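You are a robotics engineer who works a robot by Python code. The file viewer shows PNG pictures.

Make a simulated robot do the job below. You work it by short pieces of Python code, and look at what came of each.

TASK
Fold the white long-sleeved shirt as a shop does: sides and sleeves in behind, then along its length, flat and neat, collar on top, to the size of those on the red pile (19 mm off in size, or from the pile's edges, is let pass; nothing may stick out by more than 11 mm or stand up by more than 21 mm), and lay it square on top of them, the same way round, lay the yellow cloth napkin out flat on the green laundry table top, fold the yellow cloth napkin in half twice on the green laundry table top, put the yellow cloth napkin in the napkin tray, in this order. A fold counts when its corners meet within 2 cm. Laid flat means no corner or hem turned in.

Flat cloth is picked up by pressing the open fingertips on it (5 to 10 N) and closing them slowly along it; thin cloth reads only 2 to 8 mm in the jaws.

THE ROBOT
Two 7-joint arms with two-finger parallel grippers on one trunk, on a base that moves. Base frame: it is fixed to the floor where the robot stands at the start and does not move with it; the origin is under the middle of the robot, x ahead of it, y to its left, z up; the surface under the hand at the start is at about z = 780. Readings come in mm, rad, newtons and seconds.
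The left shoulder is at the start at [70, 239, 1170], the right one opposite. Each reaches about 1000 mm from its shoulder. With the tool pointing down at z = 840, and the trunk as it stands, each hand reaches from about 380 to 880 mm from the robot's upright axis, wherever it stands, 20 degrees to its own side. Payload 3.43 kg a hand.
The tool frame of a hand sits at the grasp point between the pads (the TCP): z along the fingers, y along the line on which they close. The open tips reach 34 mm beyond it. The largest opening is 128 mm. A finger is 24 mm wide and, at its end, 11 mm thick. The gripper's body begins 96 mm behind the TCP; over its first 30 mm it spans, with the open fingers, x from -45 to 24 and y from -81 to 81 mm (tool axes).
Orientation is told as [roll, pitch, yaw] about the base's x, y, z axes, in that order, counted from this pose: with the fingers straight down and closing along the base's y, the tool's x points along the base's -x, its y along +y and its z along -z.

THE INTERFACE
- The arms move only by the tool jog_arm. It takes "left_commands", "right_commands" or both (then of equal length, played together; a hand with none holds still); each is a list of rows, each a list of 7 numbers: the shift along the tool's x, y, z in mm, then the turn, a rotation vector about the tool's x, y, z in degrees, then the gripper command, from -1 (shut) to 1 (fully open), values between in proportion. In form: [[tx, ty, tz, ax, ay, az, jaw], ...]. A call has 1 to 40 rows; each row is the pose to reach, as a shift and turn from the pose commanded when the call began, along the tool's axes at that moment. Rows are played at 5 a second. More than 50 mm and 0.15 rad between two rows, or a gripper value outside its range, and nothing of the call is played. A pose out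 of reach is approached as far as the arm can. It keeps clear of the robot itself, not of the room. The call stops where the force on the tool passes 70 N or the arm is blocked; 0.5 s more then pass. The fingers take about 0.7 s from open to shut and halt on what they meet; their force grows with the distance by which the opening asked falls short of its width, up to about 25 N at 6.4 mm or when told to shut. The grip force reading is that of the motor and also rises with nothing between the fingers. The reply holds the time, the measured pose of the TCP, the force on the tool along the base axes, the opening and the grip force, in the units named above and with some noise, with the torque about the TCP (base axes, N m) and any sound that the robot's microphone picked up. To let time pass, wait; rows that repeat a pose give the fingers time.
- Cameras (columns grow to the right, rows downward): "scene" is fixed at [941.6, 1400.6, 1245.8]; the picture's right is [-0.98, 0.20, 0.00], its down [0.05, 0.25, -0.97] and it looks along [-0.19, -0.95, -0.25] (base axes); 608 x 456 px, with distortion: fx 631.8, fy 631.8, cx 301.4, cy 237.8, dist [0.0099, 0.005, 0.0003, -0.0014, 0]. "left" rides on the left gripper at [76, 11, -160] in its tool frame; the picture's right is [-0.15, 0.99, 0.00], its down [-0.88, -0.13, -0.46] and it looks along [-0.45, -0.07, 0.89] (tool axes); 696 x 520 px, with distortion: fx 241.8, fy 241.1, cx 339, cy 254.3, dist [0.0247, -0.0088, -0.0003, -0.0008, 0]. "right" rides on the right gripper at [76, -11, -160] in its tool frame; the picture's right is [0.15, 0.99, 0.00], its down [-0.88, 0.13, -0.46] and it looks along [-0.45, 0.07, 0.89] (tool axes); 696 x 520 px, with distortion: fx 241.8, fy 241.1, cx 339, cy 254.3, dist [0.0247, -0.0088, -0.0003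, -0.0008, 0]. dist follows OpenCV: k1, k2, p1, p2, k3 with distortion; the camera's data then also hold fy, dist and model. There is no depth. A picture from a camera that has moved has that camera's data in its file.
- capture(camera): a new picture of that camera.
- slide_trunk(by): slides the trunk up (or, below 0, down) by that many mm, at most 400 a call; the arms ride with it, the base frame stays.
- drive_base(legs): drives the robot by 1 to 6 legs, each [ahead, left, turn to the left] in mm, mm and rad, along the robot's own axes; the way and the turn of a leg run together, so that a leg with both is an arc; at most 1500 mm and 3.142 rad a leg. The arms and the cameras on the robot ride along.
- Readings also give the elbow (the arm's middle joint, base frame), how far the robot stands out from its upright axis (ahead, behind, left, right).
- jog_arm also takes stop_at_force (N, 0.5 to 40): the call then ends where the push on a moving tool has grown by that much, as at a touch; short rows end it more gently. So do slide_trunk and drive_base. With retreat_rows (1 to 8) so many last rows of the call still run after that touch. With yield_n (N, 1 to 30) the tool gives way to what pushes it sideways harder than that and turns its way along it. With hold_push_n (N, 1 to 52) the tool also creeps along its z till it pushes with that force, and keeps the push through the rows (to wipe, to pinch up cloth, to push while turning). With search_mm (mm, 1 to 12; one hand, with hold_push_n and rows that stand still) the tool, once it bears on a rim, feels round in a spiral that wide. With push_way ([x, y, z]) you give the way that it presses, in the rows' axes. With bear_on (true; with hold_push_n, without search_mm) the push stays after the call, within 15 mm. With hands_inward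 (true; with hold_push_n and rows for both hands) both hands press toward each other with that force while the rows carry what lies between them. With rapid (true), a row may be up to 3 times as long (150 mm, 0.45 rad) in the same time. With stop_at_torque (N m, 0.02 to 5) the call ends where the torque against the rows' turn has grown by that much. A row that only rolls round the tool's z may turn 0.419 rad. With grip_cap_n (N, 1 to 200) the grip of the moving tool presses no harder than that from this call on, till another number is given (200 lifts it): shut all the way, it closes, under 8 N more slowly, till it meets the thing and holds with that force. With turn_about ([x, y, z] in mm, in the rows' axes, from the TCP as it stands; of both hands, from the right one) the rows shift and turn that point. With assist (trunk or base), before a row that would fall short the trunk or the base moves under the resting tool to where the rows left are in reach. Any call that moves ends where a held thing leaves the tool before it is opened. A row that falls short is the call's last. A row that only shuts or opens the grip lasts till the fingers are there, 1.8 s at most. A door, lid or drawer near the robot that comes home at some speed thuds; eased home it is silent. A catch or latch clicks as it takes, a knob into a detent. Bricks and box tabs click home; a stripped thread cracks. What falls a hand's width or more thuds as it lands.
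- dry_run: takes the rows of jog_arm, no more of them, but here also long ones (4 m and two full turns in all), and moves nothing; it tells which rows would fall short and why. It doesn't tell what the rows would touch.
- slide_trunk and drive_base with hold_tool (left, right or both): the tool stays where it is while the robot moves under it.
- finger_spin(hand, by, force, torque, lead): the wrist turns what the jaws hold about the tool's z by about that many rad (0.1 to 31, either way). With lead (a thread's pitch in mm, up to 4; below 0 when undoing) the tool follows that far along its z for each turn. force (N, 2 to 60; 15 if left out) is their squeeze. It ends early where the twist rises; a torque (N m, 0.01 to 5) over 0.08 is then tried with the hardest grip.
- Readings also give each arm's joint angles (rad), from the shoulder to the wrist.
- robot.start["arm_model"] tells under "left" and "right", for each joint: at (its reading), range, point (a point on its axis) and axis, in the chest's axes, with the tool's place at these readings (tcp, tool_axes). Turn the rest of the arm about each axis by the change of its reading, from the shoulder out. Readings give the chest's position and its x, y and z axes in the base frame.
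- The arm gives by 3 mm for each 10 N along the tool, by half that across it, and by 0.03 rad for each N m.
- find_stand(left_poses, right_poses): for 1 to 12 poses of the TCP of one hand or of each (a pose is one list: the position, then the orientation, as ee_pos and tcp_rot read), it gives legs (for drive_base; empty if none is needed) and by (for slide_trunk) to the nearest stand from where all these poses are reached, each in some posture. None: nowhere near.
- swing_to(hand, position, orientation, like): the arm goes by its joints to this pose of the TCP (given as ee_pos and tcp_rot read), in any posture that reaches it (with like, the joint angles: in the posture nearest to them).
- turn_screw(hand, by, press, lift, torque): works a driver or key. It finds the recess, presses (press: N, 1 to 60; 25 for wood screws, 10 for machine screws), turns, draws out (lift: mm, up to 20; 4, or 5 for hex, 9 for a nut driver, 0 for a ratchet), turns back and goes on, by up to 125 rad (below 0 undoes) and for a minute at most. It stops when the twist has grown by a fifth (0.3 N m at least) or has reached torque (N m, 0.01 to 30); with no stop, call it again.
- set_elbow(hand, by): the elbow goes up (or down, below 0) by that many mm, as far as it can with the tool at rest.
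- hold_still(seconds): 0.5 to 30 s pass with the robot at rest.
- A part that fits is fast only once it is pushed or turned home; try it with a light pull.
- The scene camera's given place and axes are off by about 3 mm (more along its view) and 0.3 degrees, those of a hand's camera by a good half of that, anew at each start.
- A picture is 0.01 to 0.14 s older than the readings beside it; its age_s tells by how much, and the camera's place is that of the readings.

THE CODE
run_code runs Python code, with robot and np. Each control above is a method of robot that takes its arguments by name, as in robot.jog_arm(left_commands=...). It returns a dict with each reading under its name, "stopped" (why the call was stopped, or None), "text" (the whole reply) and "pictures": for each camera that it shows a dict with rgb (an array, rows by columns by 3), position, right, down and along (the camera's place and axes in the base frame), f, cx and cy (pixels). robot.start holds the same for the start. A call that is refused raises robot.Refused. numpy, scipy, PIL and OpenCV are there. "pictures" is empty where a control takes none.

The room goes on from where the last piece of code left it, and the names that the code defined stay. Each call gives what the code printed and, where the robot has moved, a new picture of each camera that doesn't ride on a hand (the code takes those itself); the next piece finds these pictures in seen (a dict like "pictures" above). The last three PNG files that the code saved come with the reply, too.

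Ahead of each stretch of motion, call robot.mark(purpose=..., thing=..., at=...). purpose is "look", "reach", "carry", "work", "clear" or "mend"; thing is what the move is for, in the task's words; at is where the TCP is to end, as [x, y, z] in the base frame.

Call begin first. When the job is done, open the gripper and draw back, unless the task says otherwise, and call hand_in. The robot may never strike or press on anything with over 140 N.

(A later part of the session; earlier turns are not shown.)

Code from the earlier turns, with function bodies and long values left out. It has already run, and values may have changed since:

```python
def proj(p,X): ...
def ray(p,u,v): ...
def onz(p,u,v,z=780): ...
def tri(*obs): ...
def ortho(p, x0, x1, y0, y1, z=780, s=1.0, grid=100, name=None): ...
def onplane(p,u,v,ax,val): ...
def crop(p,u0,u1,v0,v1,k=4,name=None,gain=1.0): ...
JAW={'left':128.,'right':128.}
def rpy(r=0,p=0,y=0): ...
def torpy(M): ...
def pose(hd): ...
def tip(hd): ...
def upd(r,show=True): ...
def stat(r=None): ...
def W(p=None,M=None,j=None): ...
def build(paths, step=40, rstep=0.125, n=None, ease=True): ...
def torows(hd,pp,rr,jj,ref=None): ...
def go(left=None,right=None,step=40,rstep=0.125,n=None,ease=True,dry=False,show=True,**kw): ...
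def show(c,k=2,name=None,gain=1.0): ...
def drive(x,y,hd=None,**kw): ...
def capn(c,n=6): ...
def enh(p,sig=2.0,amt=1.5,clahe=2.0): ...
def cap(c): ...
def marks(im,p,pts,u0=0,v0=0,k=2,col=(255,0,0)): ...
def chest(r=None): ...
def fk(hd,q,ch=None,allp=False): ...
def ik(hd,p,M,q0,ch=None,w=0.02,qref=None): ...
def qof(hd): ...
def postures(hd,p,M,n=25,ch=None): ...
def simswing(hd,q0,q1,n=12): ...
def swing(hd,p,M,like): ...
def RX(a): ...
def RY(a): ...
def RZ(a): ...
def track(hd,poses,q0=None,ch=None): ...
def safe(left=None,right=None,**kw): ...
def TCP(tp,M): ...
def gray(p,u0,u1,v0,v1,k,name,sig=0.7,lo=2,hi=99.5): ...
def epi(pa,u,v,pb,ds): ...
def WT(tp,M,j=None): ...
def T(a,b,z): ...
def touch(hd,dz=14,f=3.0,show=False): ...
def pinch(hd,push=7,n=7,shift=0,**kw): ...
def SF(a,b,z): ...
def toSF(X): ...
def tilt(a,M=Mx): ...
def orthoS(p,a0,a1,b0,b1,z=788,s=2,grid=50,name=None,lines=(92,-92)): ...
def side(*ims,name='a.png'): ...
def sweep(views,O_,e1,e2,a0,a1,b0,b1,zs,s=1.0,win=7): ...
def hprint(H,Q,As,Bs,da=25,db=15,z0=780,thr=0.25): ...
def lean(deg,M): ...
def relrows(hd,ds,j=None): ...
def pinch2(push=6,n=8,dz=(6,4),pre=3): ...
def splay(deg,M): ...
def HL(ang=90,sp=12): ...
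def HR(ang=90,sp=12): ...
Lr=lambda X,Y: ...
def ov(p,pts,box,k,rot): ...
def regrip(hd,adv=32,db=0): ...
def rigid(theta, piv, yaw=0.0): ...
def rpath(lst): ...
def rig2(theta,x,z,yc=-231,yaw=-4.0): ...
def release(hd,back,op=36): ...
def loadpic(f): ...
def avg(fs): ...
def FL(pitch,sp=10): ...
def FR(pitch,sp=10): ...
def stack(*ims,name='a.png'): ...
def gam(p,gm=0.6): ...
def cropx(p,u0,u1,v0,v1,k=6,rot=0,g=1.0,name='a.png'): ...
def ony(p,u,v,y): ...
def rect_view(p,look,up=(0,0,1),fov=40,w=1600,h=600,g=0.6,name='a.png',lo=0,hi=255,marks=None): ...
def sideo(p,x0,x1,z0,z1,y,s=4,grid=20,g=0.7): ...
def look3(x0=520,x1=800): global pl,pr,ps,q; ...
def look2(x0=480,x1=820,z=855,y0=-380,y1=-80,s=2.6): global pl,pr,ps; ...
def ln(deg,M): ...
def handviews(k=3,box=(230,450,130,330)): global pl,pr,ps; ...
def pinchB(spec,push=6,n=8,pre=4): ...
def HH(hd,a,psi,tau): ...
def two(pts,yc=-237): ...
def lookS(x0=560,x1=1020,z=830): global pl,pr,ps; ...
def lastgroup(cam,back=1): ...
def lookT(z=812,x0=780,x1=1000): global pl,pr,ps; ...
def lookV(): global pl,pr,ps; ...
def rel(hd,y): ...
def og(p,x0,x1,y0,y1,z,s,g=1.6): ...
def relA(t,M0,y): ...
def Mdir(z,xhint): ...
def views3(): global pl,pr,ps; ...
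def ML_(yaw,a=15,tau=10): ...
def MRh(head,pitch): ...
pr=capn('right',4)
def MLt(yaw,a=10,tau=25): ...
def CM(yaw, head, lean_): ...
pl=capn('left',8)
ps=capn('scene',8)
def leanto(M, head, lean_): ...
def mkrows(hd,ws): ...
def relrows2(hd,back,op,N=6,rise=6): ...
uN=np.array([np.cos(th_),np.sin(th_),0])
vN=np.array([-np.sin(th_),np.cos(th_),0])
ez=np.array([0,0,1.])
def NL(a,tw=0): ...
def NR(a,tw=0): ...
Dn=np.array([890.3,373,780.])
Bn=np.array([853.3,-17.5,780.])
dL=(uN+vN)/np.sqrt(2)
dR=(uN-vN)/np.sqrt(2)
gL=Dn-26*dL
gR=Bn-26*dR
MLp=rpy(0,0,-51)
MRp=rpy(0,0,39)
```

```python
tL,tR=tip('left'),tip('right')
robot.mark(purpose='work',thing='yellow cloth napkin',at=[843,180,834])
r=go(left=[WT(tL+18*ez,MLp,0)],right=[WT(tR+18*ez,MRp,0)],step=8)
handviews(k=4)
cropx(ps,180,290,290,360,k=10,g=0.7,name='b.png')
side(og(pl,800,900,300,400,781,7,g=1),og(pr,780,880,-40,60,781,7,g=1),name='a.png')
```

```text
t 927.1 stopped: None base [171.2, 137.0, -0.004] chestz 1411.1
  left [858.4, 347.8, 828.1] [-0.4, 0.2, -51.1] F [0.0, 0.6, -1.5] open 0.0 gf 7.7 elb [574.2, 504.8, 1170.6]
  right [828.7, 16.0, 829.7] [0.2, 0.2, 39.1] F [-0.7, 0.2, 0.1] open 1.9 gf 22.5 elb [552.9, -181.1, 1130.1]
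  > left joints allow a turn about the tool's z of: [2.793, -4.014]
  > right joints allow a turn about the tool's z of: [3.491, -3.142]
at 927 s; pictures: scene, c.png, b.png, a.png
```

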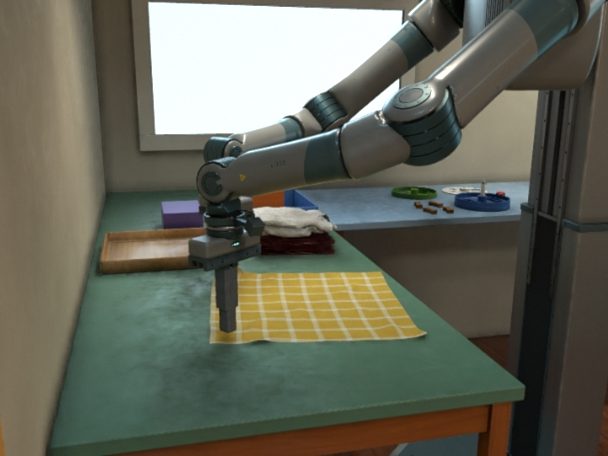

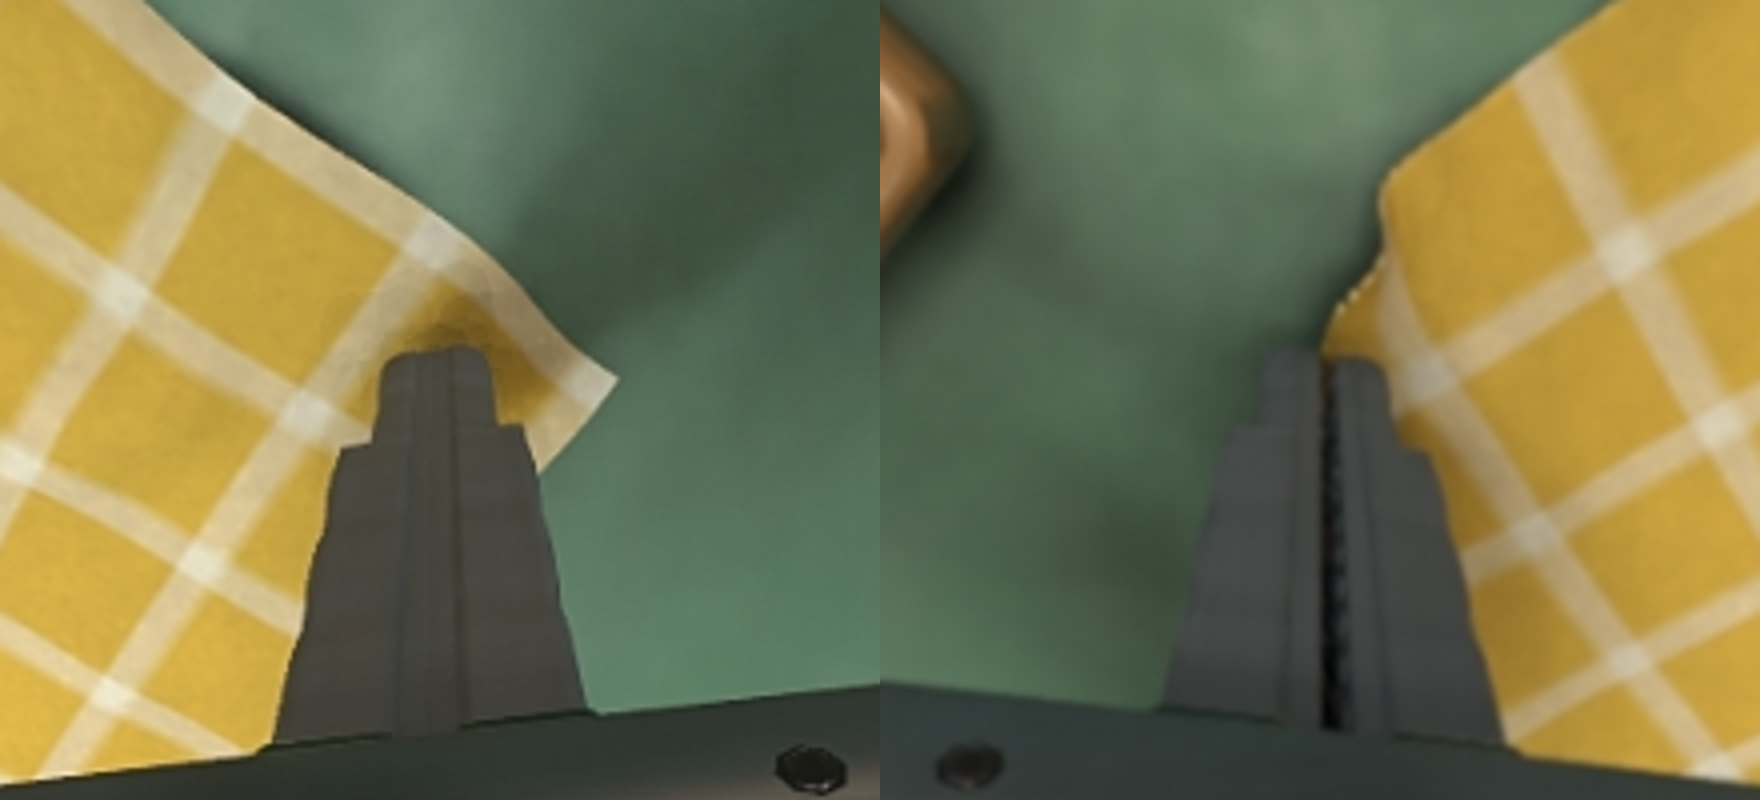

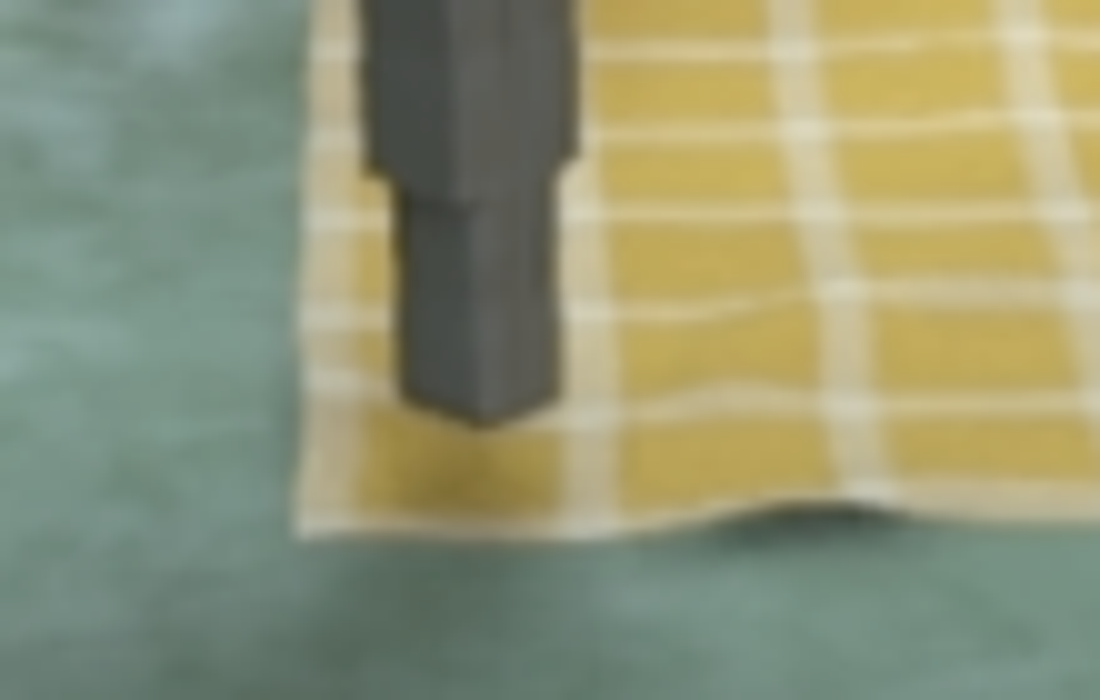

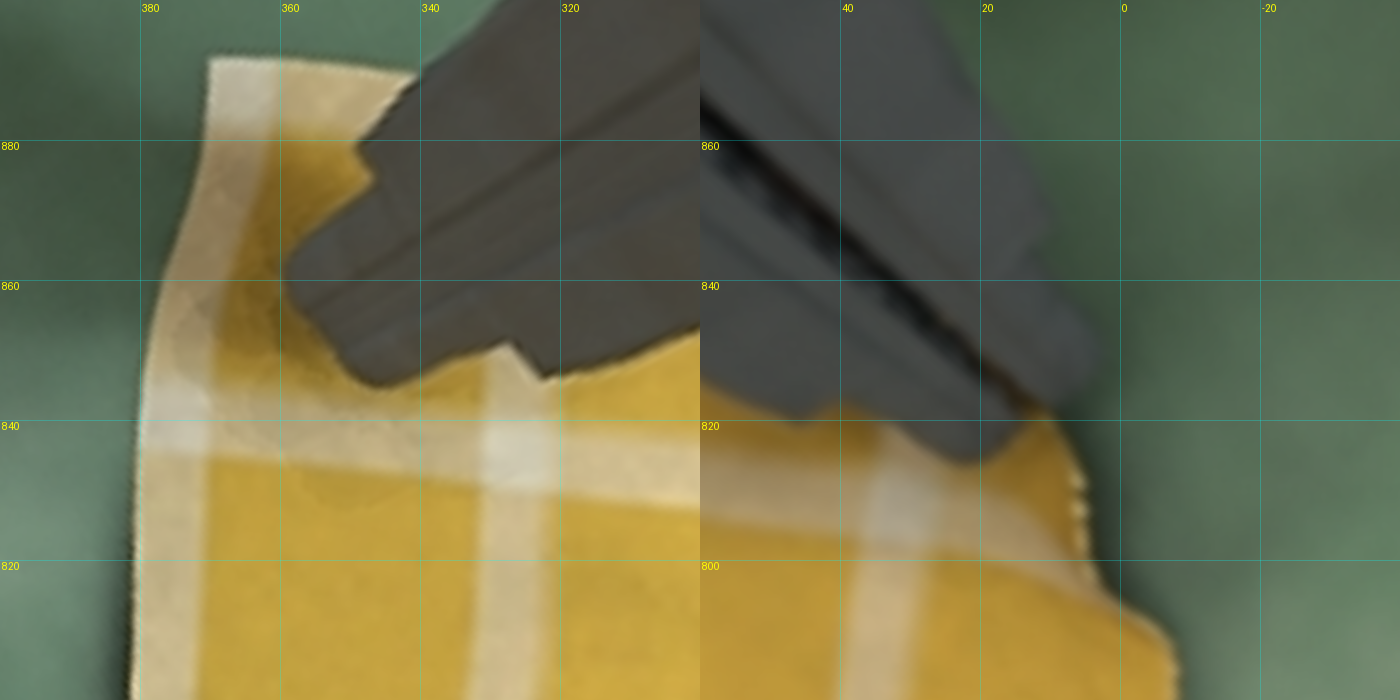

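```python
Dn=np.array([892,370.3,780.]); gL=Dn-(11+25)*dL
robot.mark(purpose='mend',thing='yellow cloth napkin',at=[864,348,816])
r=go(left=[WT(gL+11*ez,MLp,50)],n=3,ease=False)
print(tip('left'),gL)
p,M=pose('left'); off=M.T@(gL+1.5*ez-tip('left')); print(off)
pl0=capn('left',3)
rows=[[off[0],off[1],off[2]*0.6,0,0,0,50/64-1]]+[[off[0],off[1],off[2],0,0,0,50/64-1]]*3+[[off[0],off[1]-14*i/12,off[2],0,0,0,50*(1-i/12)/64-1] for i in range(1,13)]
rows.append(rows[-1])
r=upd(robot.jog_arm(left_commands=rows,hold_push_n=7)); JAW['left']=0.
print(tip('left'))
pl=capn('left',4); ps=capn('scene',6)
side(cropx(pl0,250,430,140,320,k=5,name='tmp1.jpg'),cropx(pl,250,430,140,320,k=5,name='tmp2.jpg'),name='a.png')
cropx(ps,180,290,290,360,k=10,g=0.7,name='b.png')
```

```text
t 928.1 stopped: None base [171.2, 137.0, -0.004] chestz 1411.2
  left [863.2, 346.1, 824.3] [0.1, 0.1, -50.5] F [-0.2, -0.2, 0.0] open 50.4 gf 0.0 elb [576.5, 498.2, 1167.5]
  right [827.7, 16.4, 828.8] [0.2, 0.2, 39.1] F [-0.4, -0.1, 0.5] open 1.9 gf 23.1 elb [556.1, -177.3, 1133.1]
  > left joints allow a turn about the tool's z of: [2.793, -4.014]
[863.2 346.2 790.3] [864.02274539 347.64446592 780.        ]
[0.57459946 1.54448174 8.80271568]
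t 931.7 stopped: None base [171.2, 137.0, -0.004] chestz 1409.3
  left [852.6, 340.0, 815.5] [0.1, -0.2, -50.7] F [1.5, 0.4, 7.3] open 2.2 gf 9.1 elb [572.8, 496.3, 1161.5]
  right [827.6, 16.2, 828.9] [0.2, 0.2, 39.1] F [0.0, -0.2, 0.6] open 1.9 gf 22.2 elb [557.3, -178.3, 1132.3]
  > left joints allow a turn about the tool's z of: [2.793, -4.014]
[852.7 339.9 781.5]
at 932 s; pictures: scene, a.png, b.png
```

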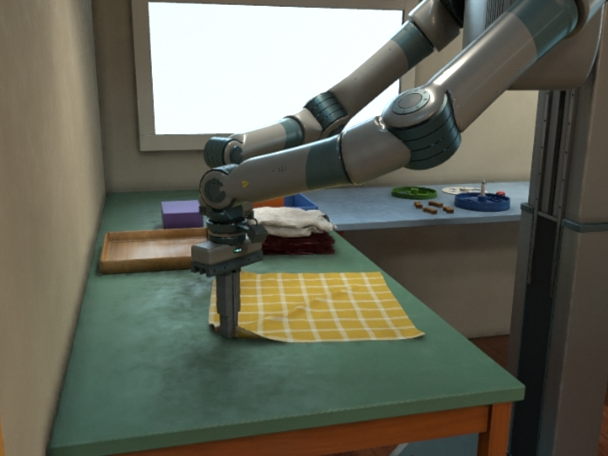

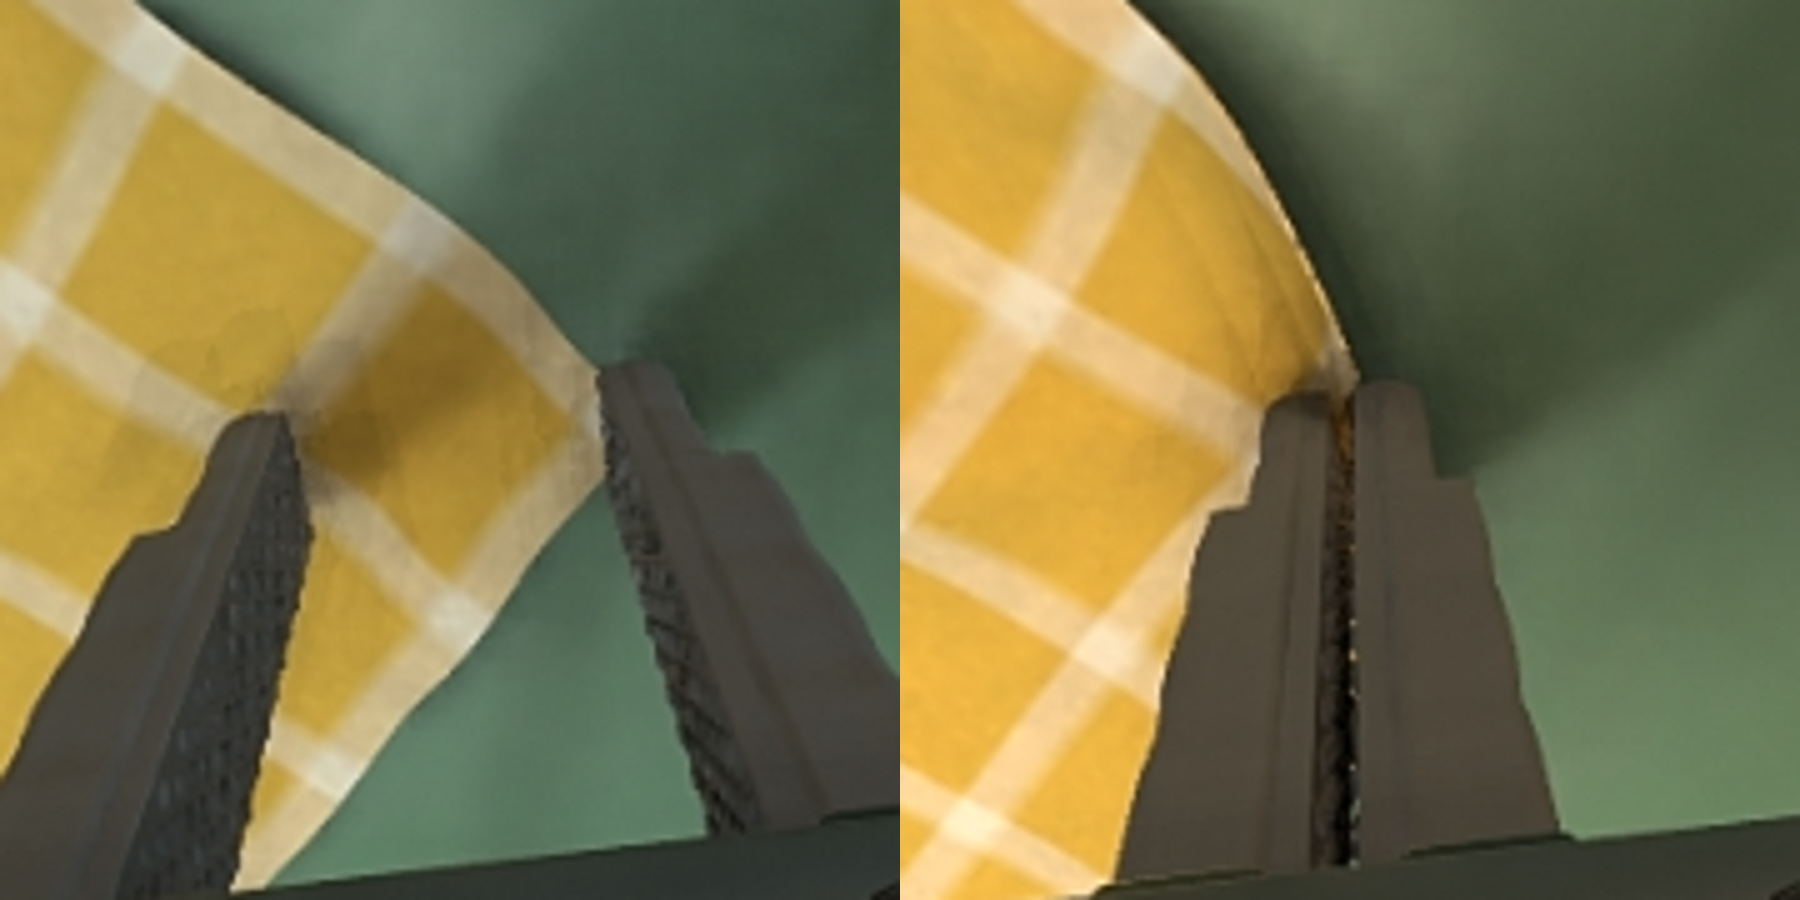

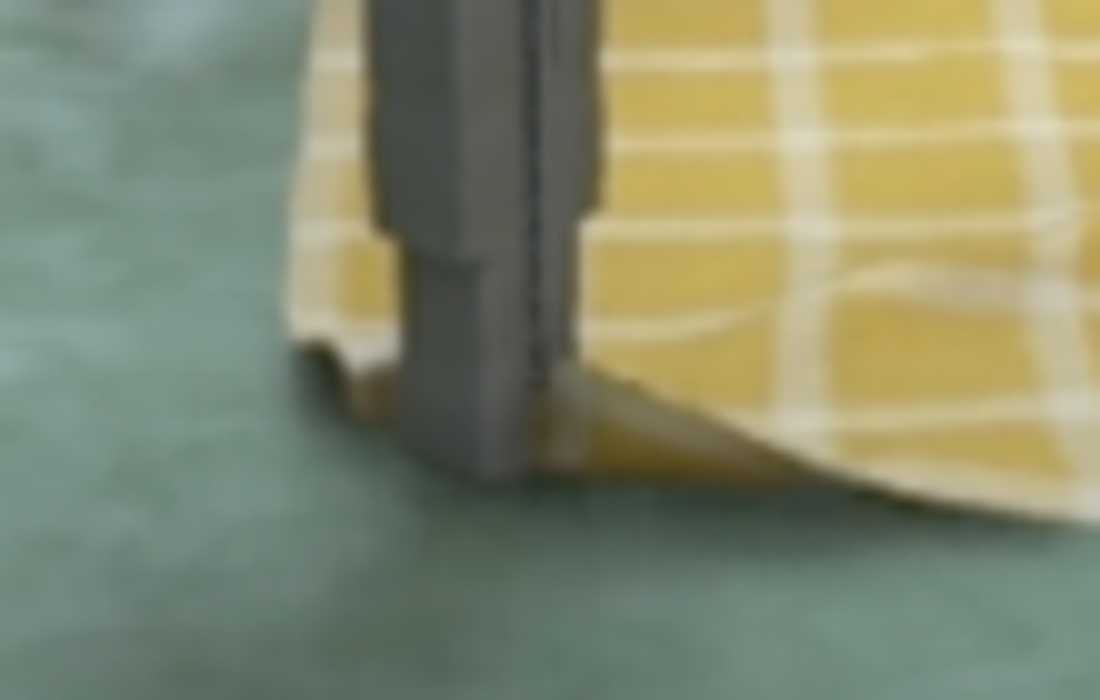

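```python
sR=np.array([827.6,16.2,780.]); sL=np.array([852.7,339.9,780.])
base=sR
def foldpt(s,h,phi,yawd,lean_):
    ph=np.radians(phi)
    pr_=base-s*uN+h*ez
    pl_=base+324.3*vN-(s+9*np.cos(ph))*uN+(h-12*np.sin(ph))*ez
    return WT(pl_,CM(-96-yawd,-6-max(yawd,0),lean_),0),WT(pr_,CM(84+yawd,-6+max(yawd,0),lean_),0)
print((sL-sR)@uN,(sL-sR)@vN)
P_=[(4,28,20,-43,0),(22,62,50,-32,0),(85,115,80,-15,5),(170,142,90,2,15),(240,105,95,16,30),(292,55,120,28,42)]
ws=[foldpt(*a) for a in P_]
robot.mark(purpose='work',thing='yellow cloth napkin',at=[535,210,858])
r=safe(left=[w[0] for w in ws],right=[w[1] for w in ws],step=24)
print(tip('left'),tip('right'))
views3()
cropx(ps,230,470,230,370,k=6,g=0.7,name='c.png')
```

```text
-8.873363985995747 324.5504019587282
dry 18 every row is in reach
t 936.4 stopped: None base [171.2, 137.0, -0.004] chestz 1411.8
  left [559.5, 379.8, 848.1] [41.6, 0.1, -124.2] F [0.1, -0.7, -0.6] open 2.2 gf 7.9 elb [325.0, 738.7, 1197.0]
  right [516.2, 38.0, 861.5] [-42.1, -0.2, 111.8] F [-0.8, -0.3, -0.1] open 1.9 gf 23.0 elb [391.6, -354.2, 1096.2]
  > left joints allow a turn about the tool's z of: [3.316, -5.585]
  > right joints allow a turn about the tool's z of: [4.887, -3.491]
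[578.2 367.2 822.7] [537.3  46.5 836.3]
at 937 s; pictures: scene, a.png, b.png, c.png
```

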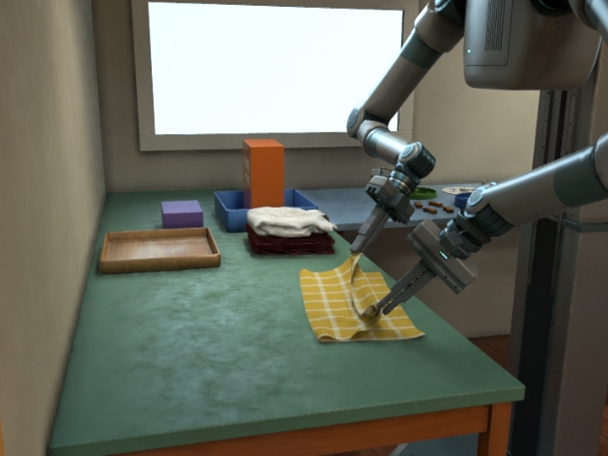

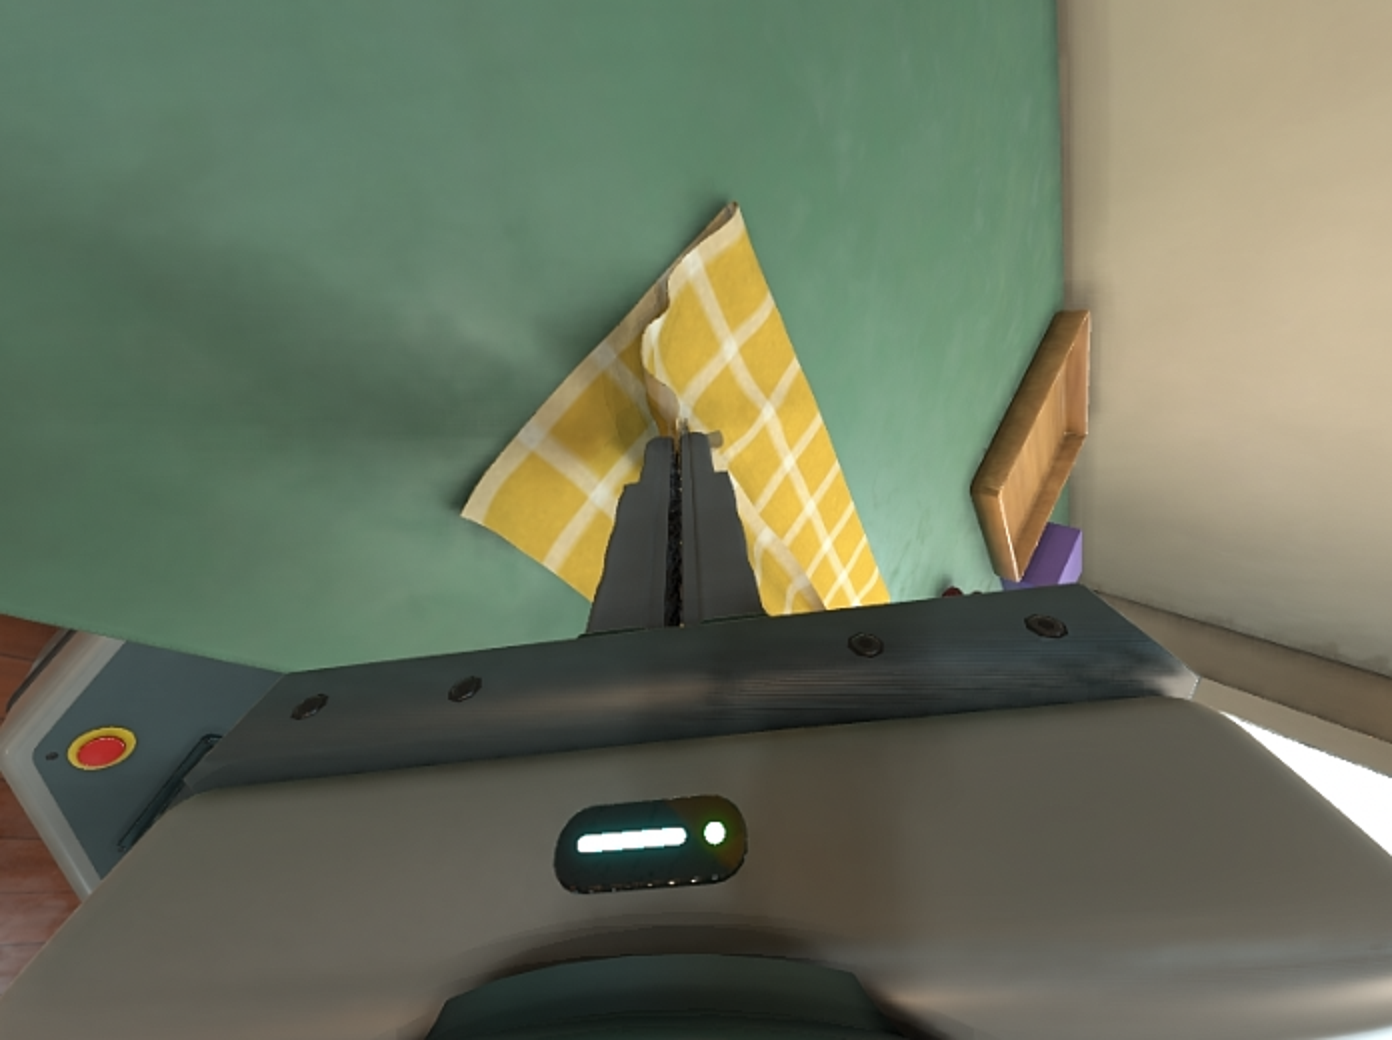

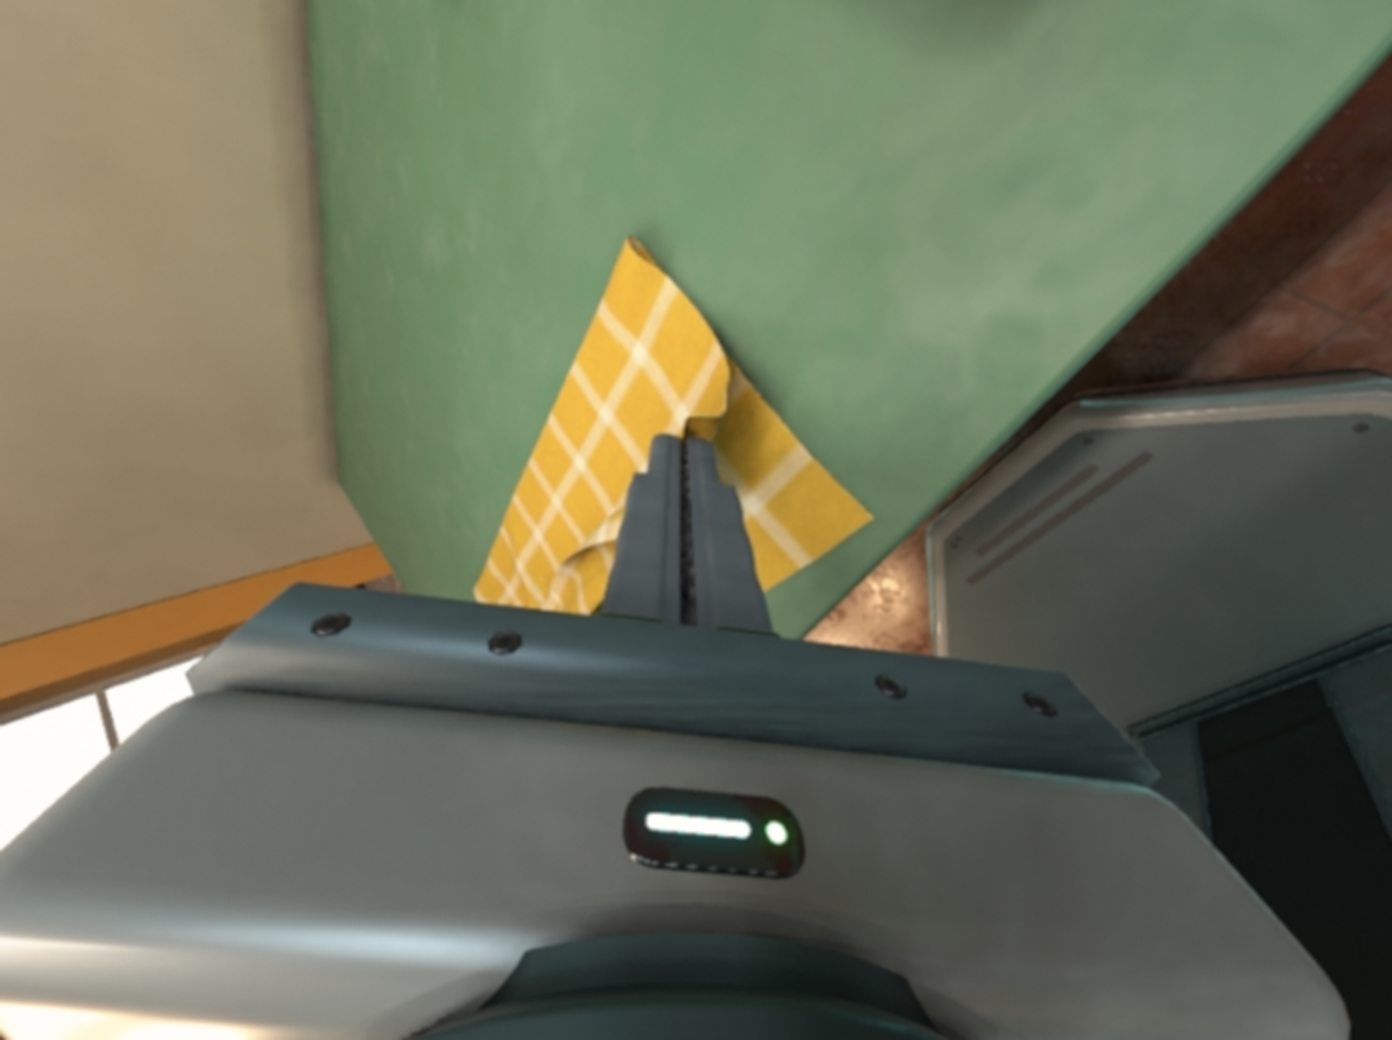

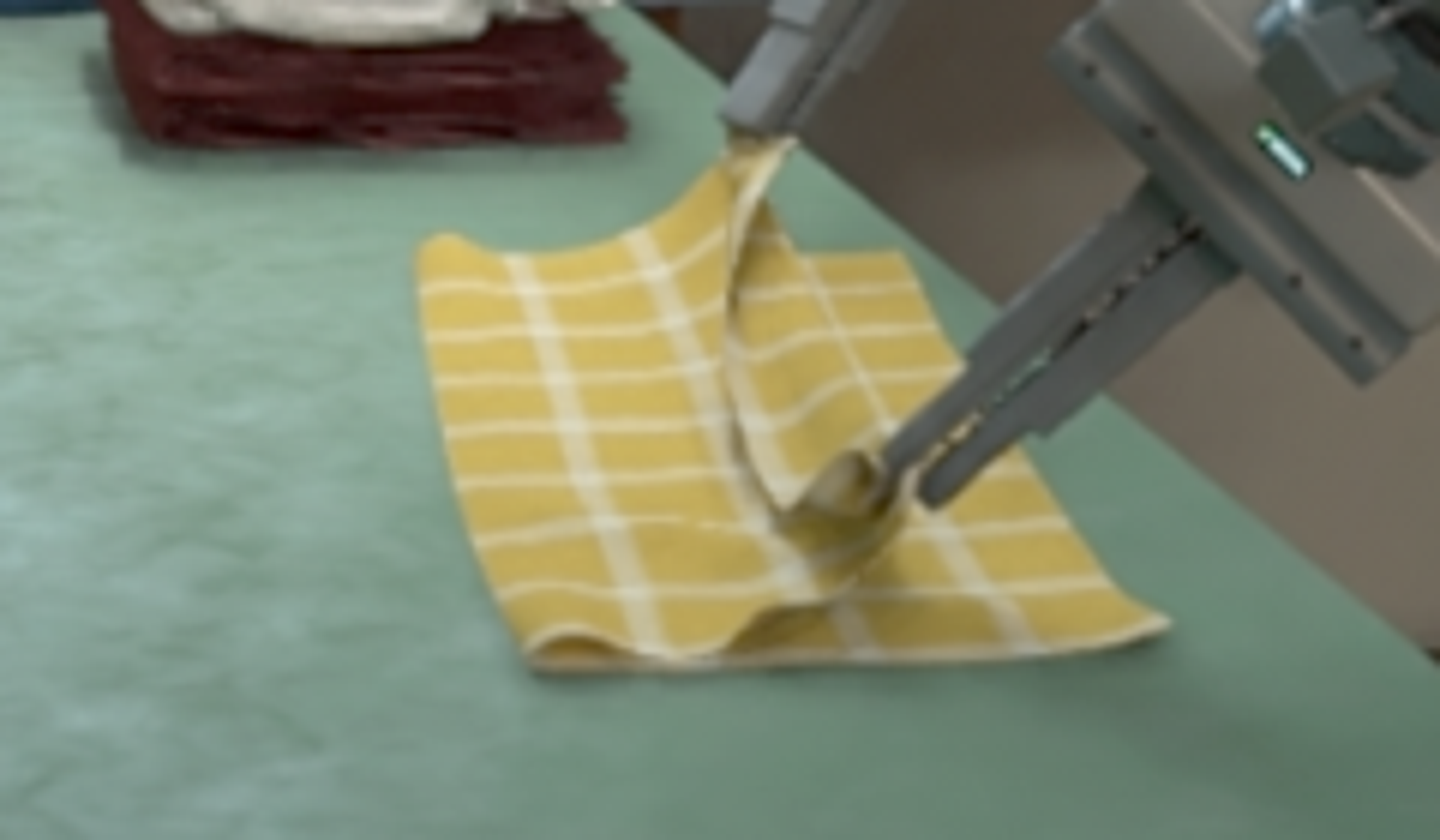

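```python
side(cropx(pl,290,430,160,310,k=6,g=0.9,name='tmp1.jpg'),cropx(pr,260,400,170,320,k=6,g=0.9,name='tmp2.jpg'),name='a.png')
cropx(ps,335,415,240,340,k=11,g=0.8,name='c.png')
side(og(pl,460,740,180,460,783,3,g=1),og(pr,440,720,-40,240,783,3,g=1),name='b.png')
```

```text
at 937 s; pictures: a.png, c.png, b.png
```

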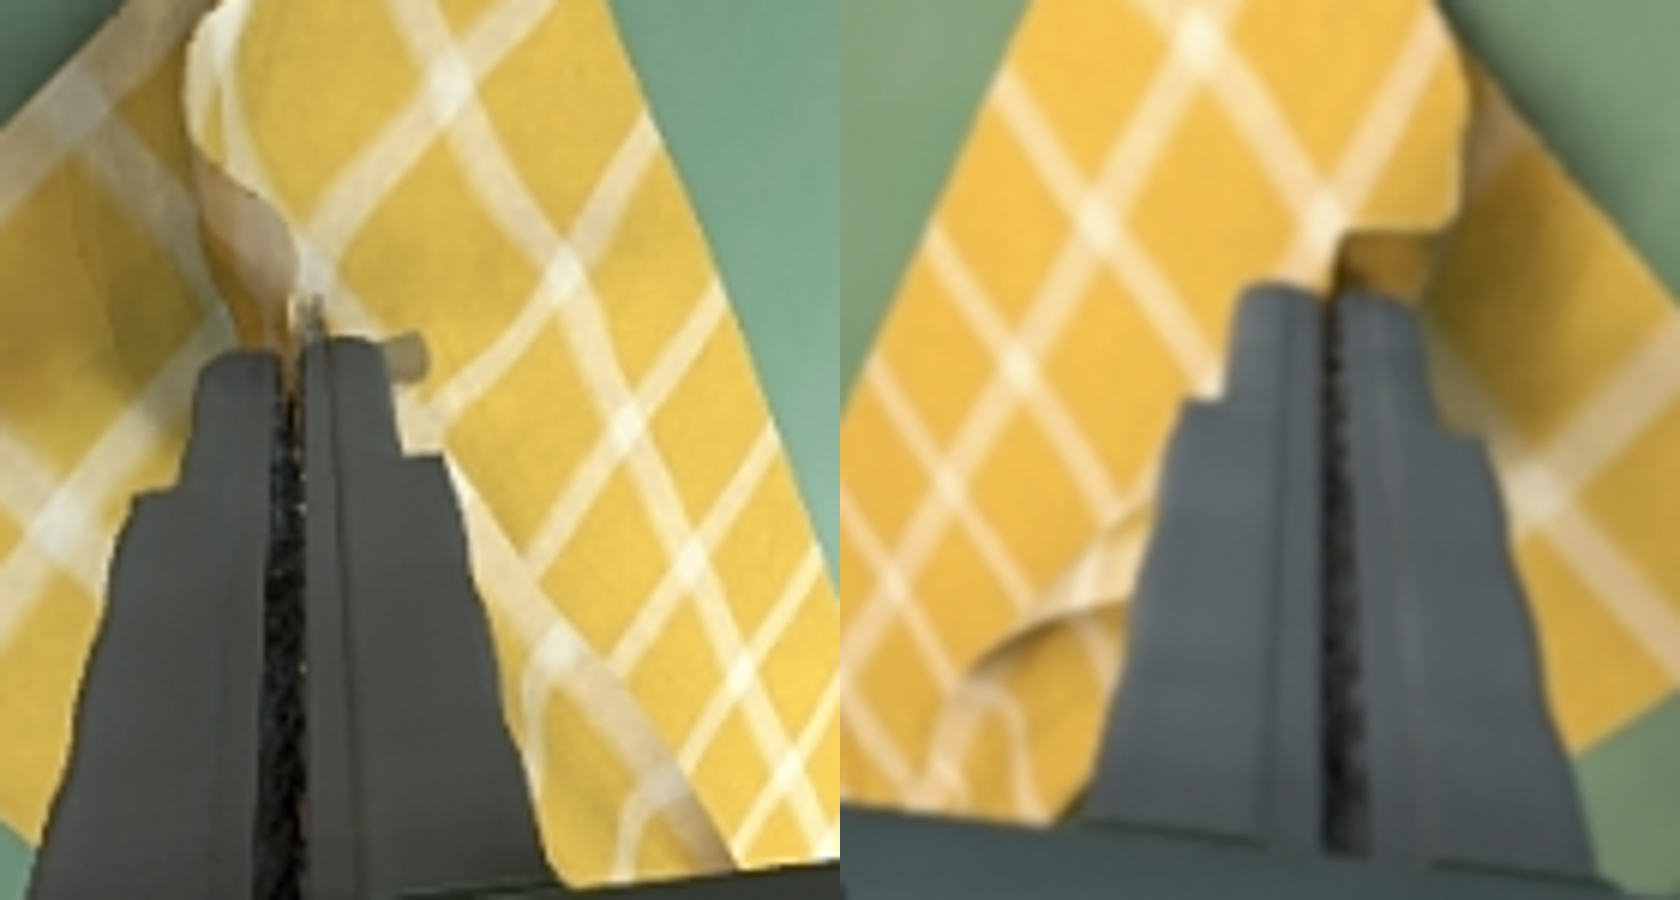

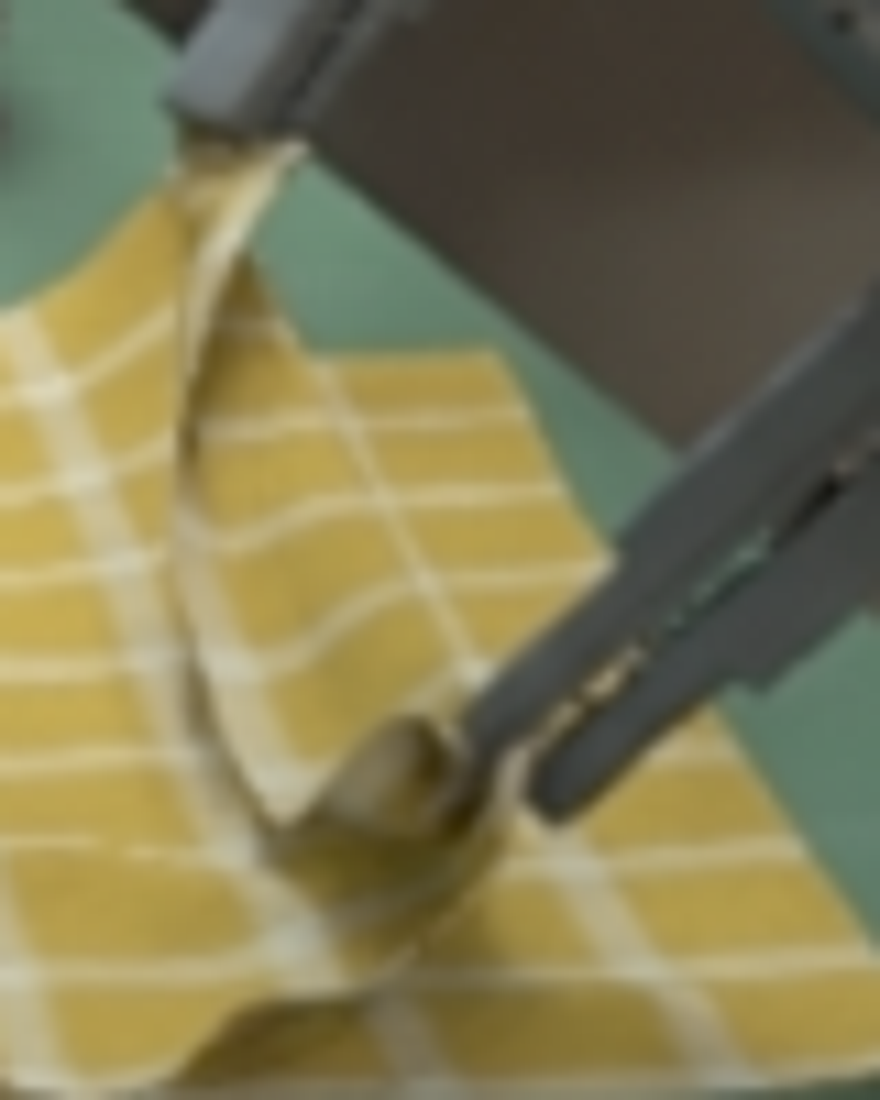

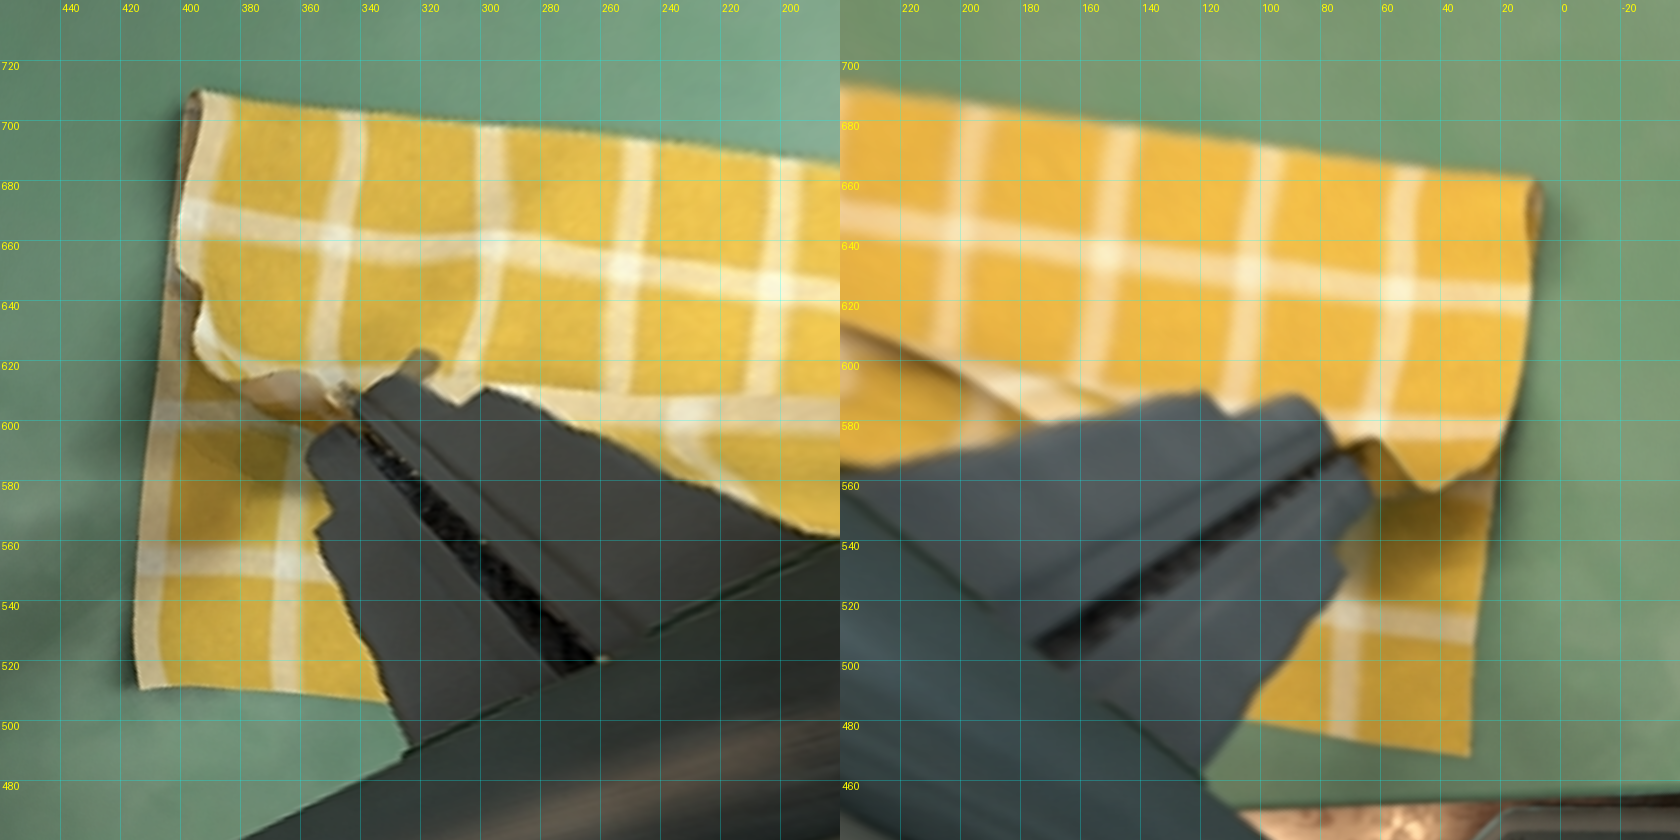

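```python
robot.mark(purpose='work',thing='yellow cloth napkin',at=[500,211,817])
ML4=CM(-96-34,-40,46); MR4=CM(84+34,28,46)
r=safe(left=[WT([553,372,809],CM(-128,-38,44),0),WT([545,373,796],ML4,0)],right=[WT([509,49,813],CM(116,26,44),0),WT([498,51,796],MR4,0)],step=10)
print(tip('left'),tip('right'))
views3()
side(og(pl,460,740,180,460,783,3,g=1),og(pr,440,720,-40,240,783,3,g=1),name='b.png')
cropx(ps,280,450,240,360,k=8,g=0.8,name='c.png')
```

```text
dry 7 every row is in reach
t 938.6 stopped: None base [171.2, 137.0, -0.004] chestz 1410.6
  left [523.1, 389.5, 818.5] [45.9, -0.2, -129.8] F [0.0, -1.3, 0.0] open 2.2 gf 8.2 elb [286.0, 744.0, 1190.2]
  right [475.9, 37.6, 818.4] [-46.1, -0.1, 118.4] F [0.3, 0.0, 0.0] open 1.9 gf 22.1 elb [359.3, -361.7, 1090.4]
  > left joints allow a turn about the tool's z of: [3.491, -5.76]
  > right joints allow a turn about the tool's z of: [5.236, -3.491]
[541.8 373.8 794.8] [497.4  49.3 794.8]
at 939 s; pictures: scene, a.png, b.png, c.png
```

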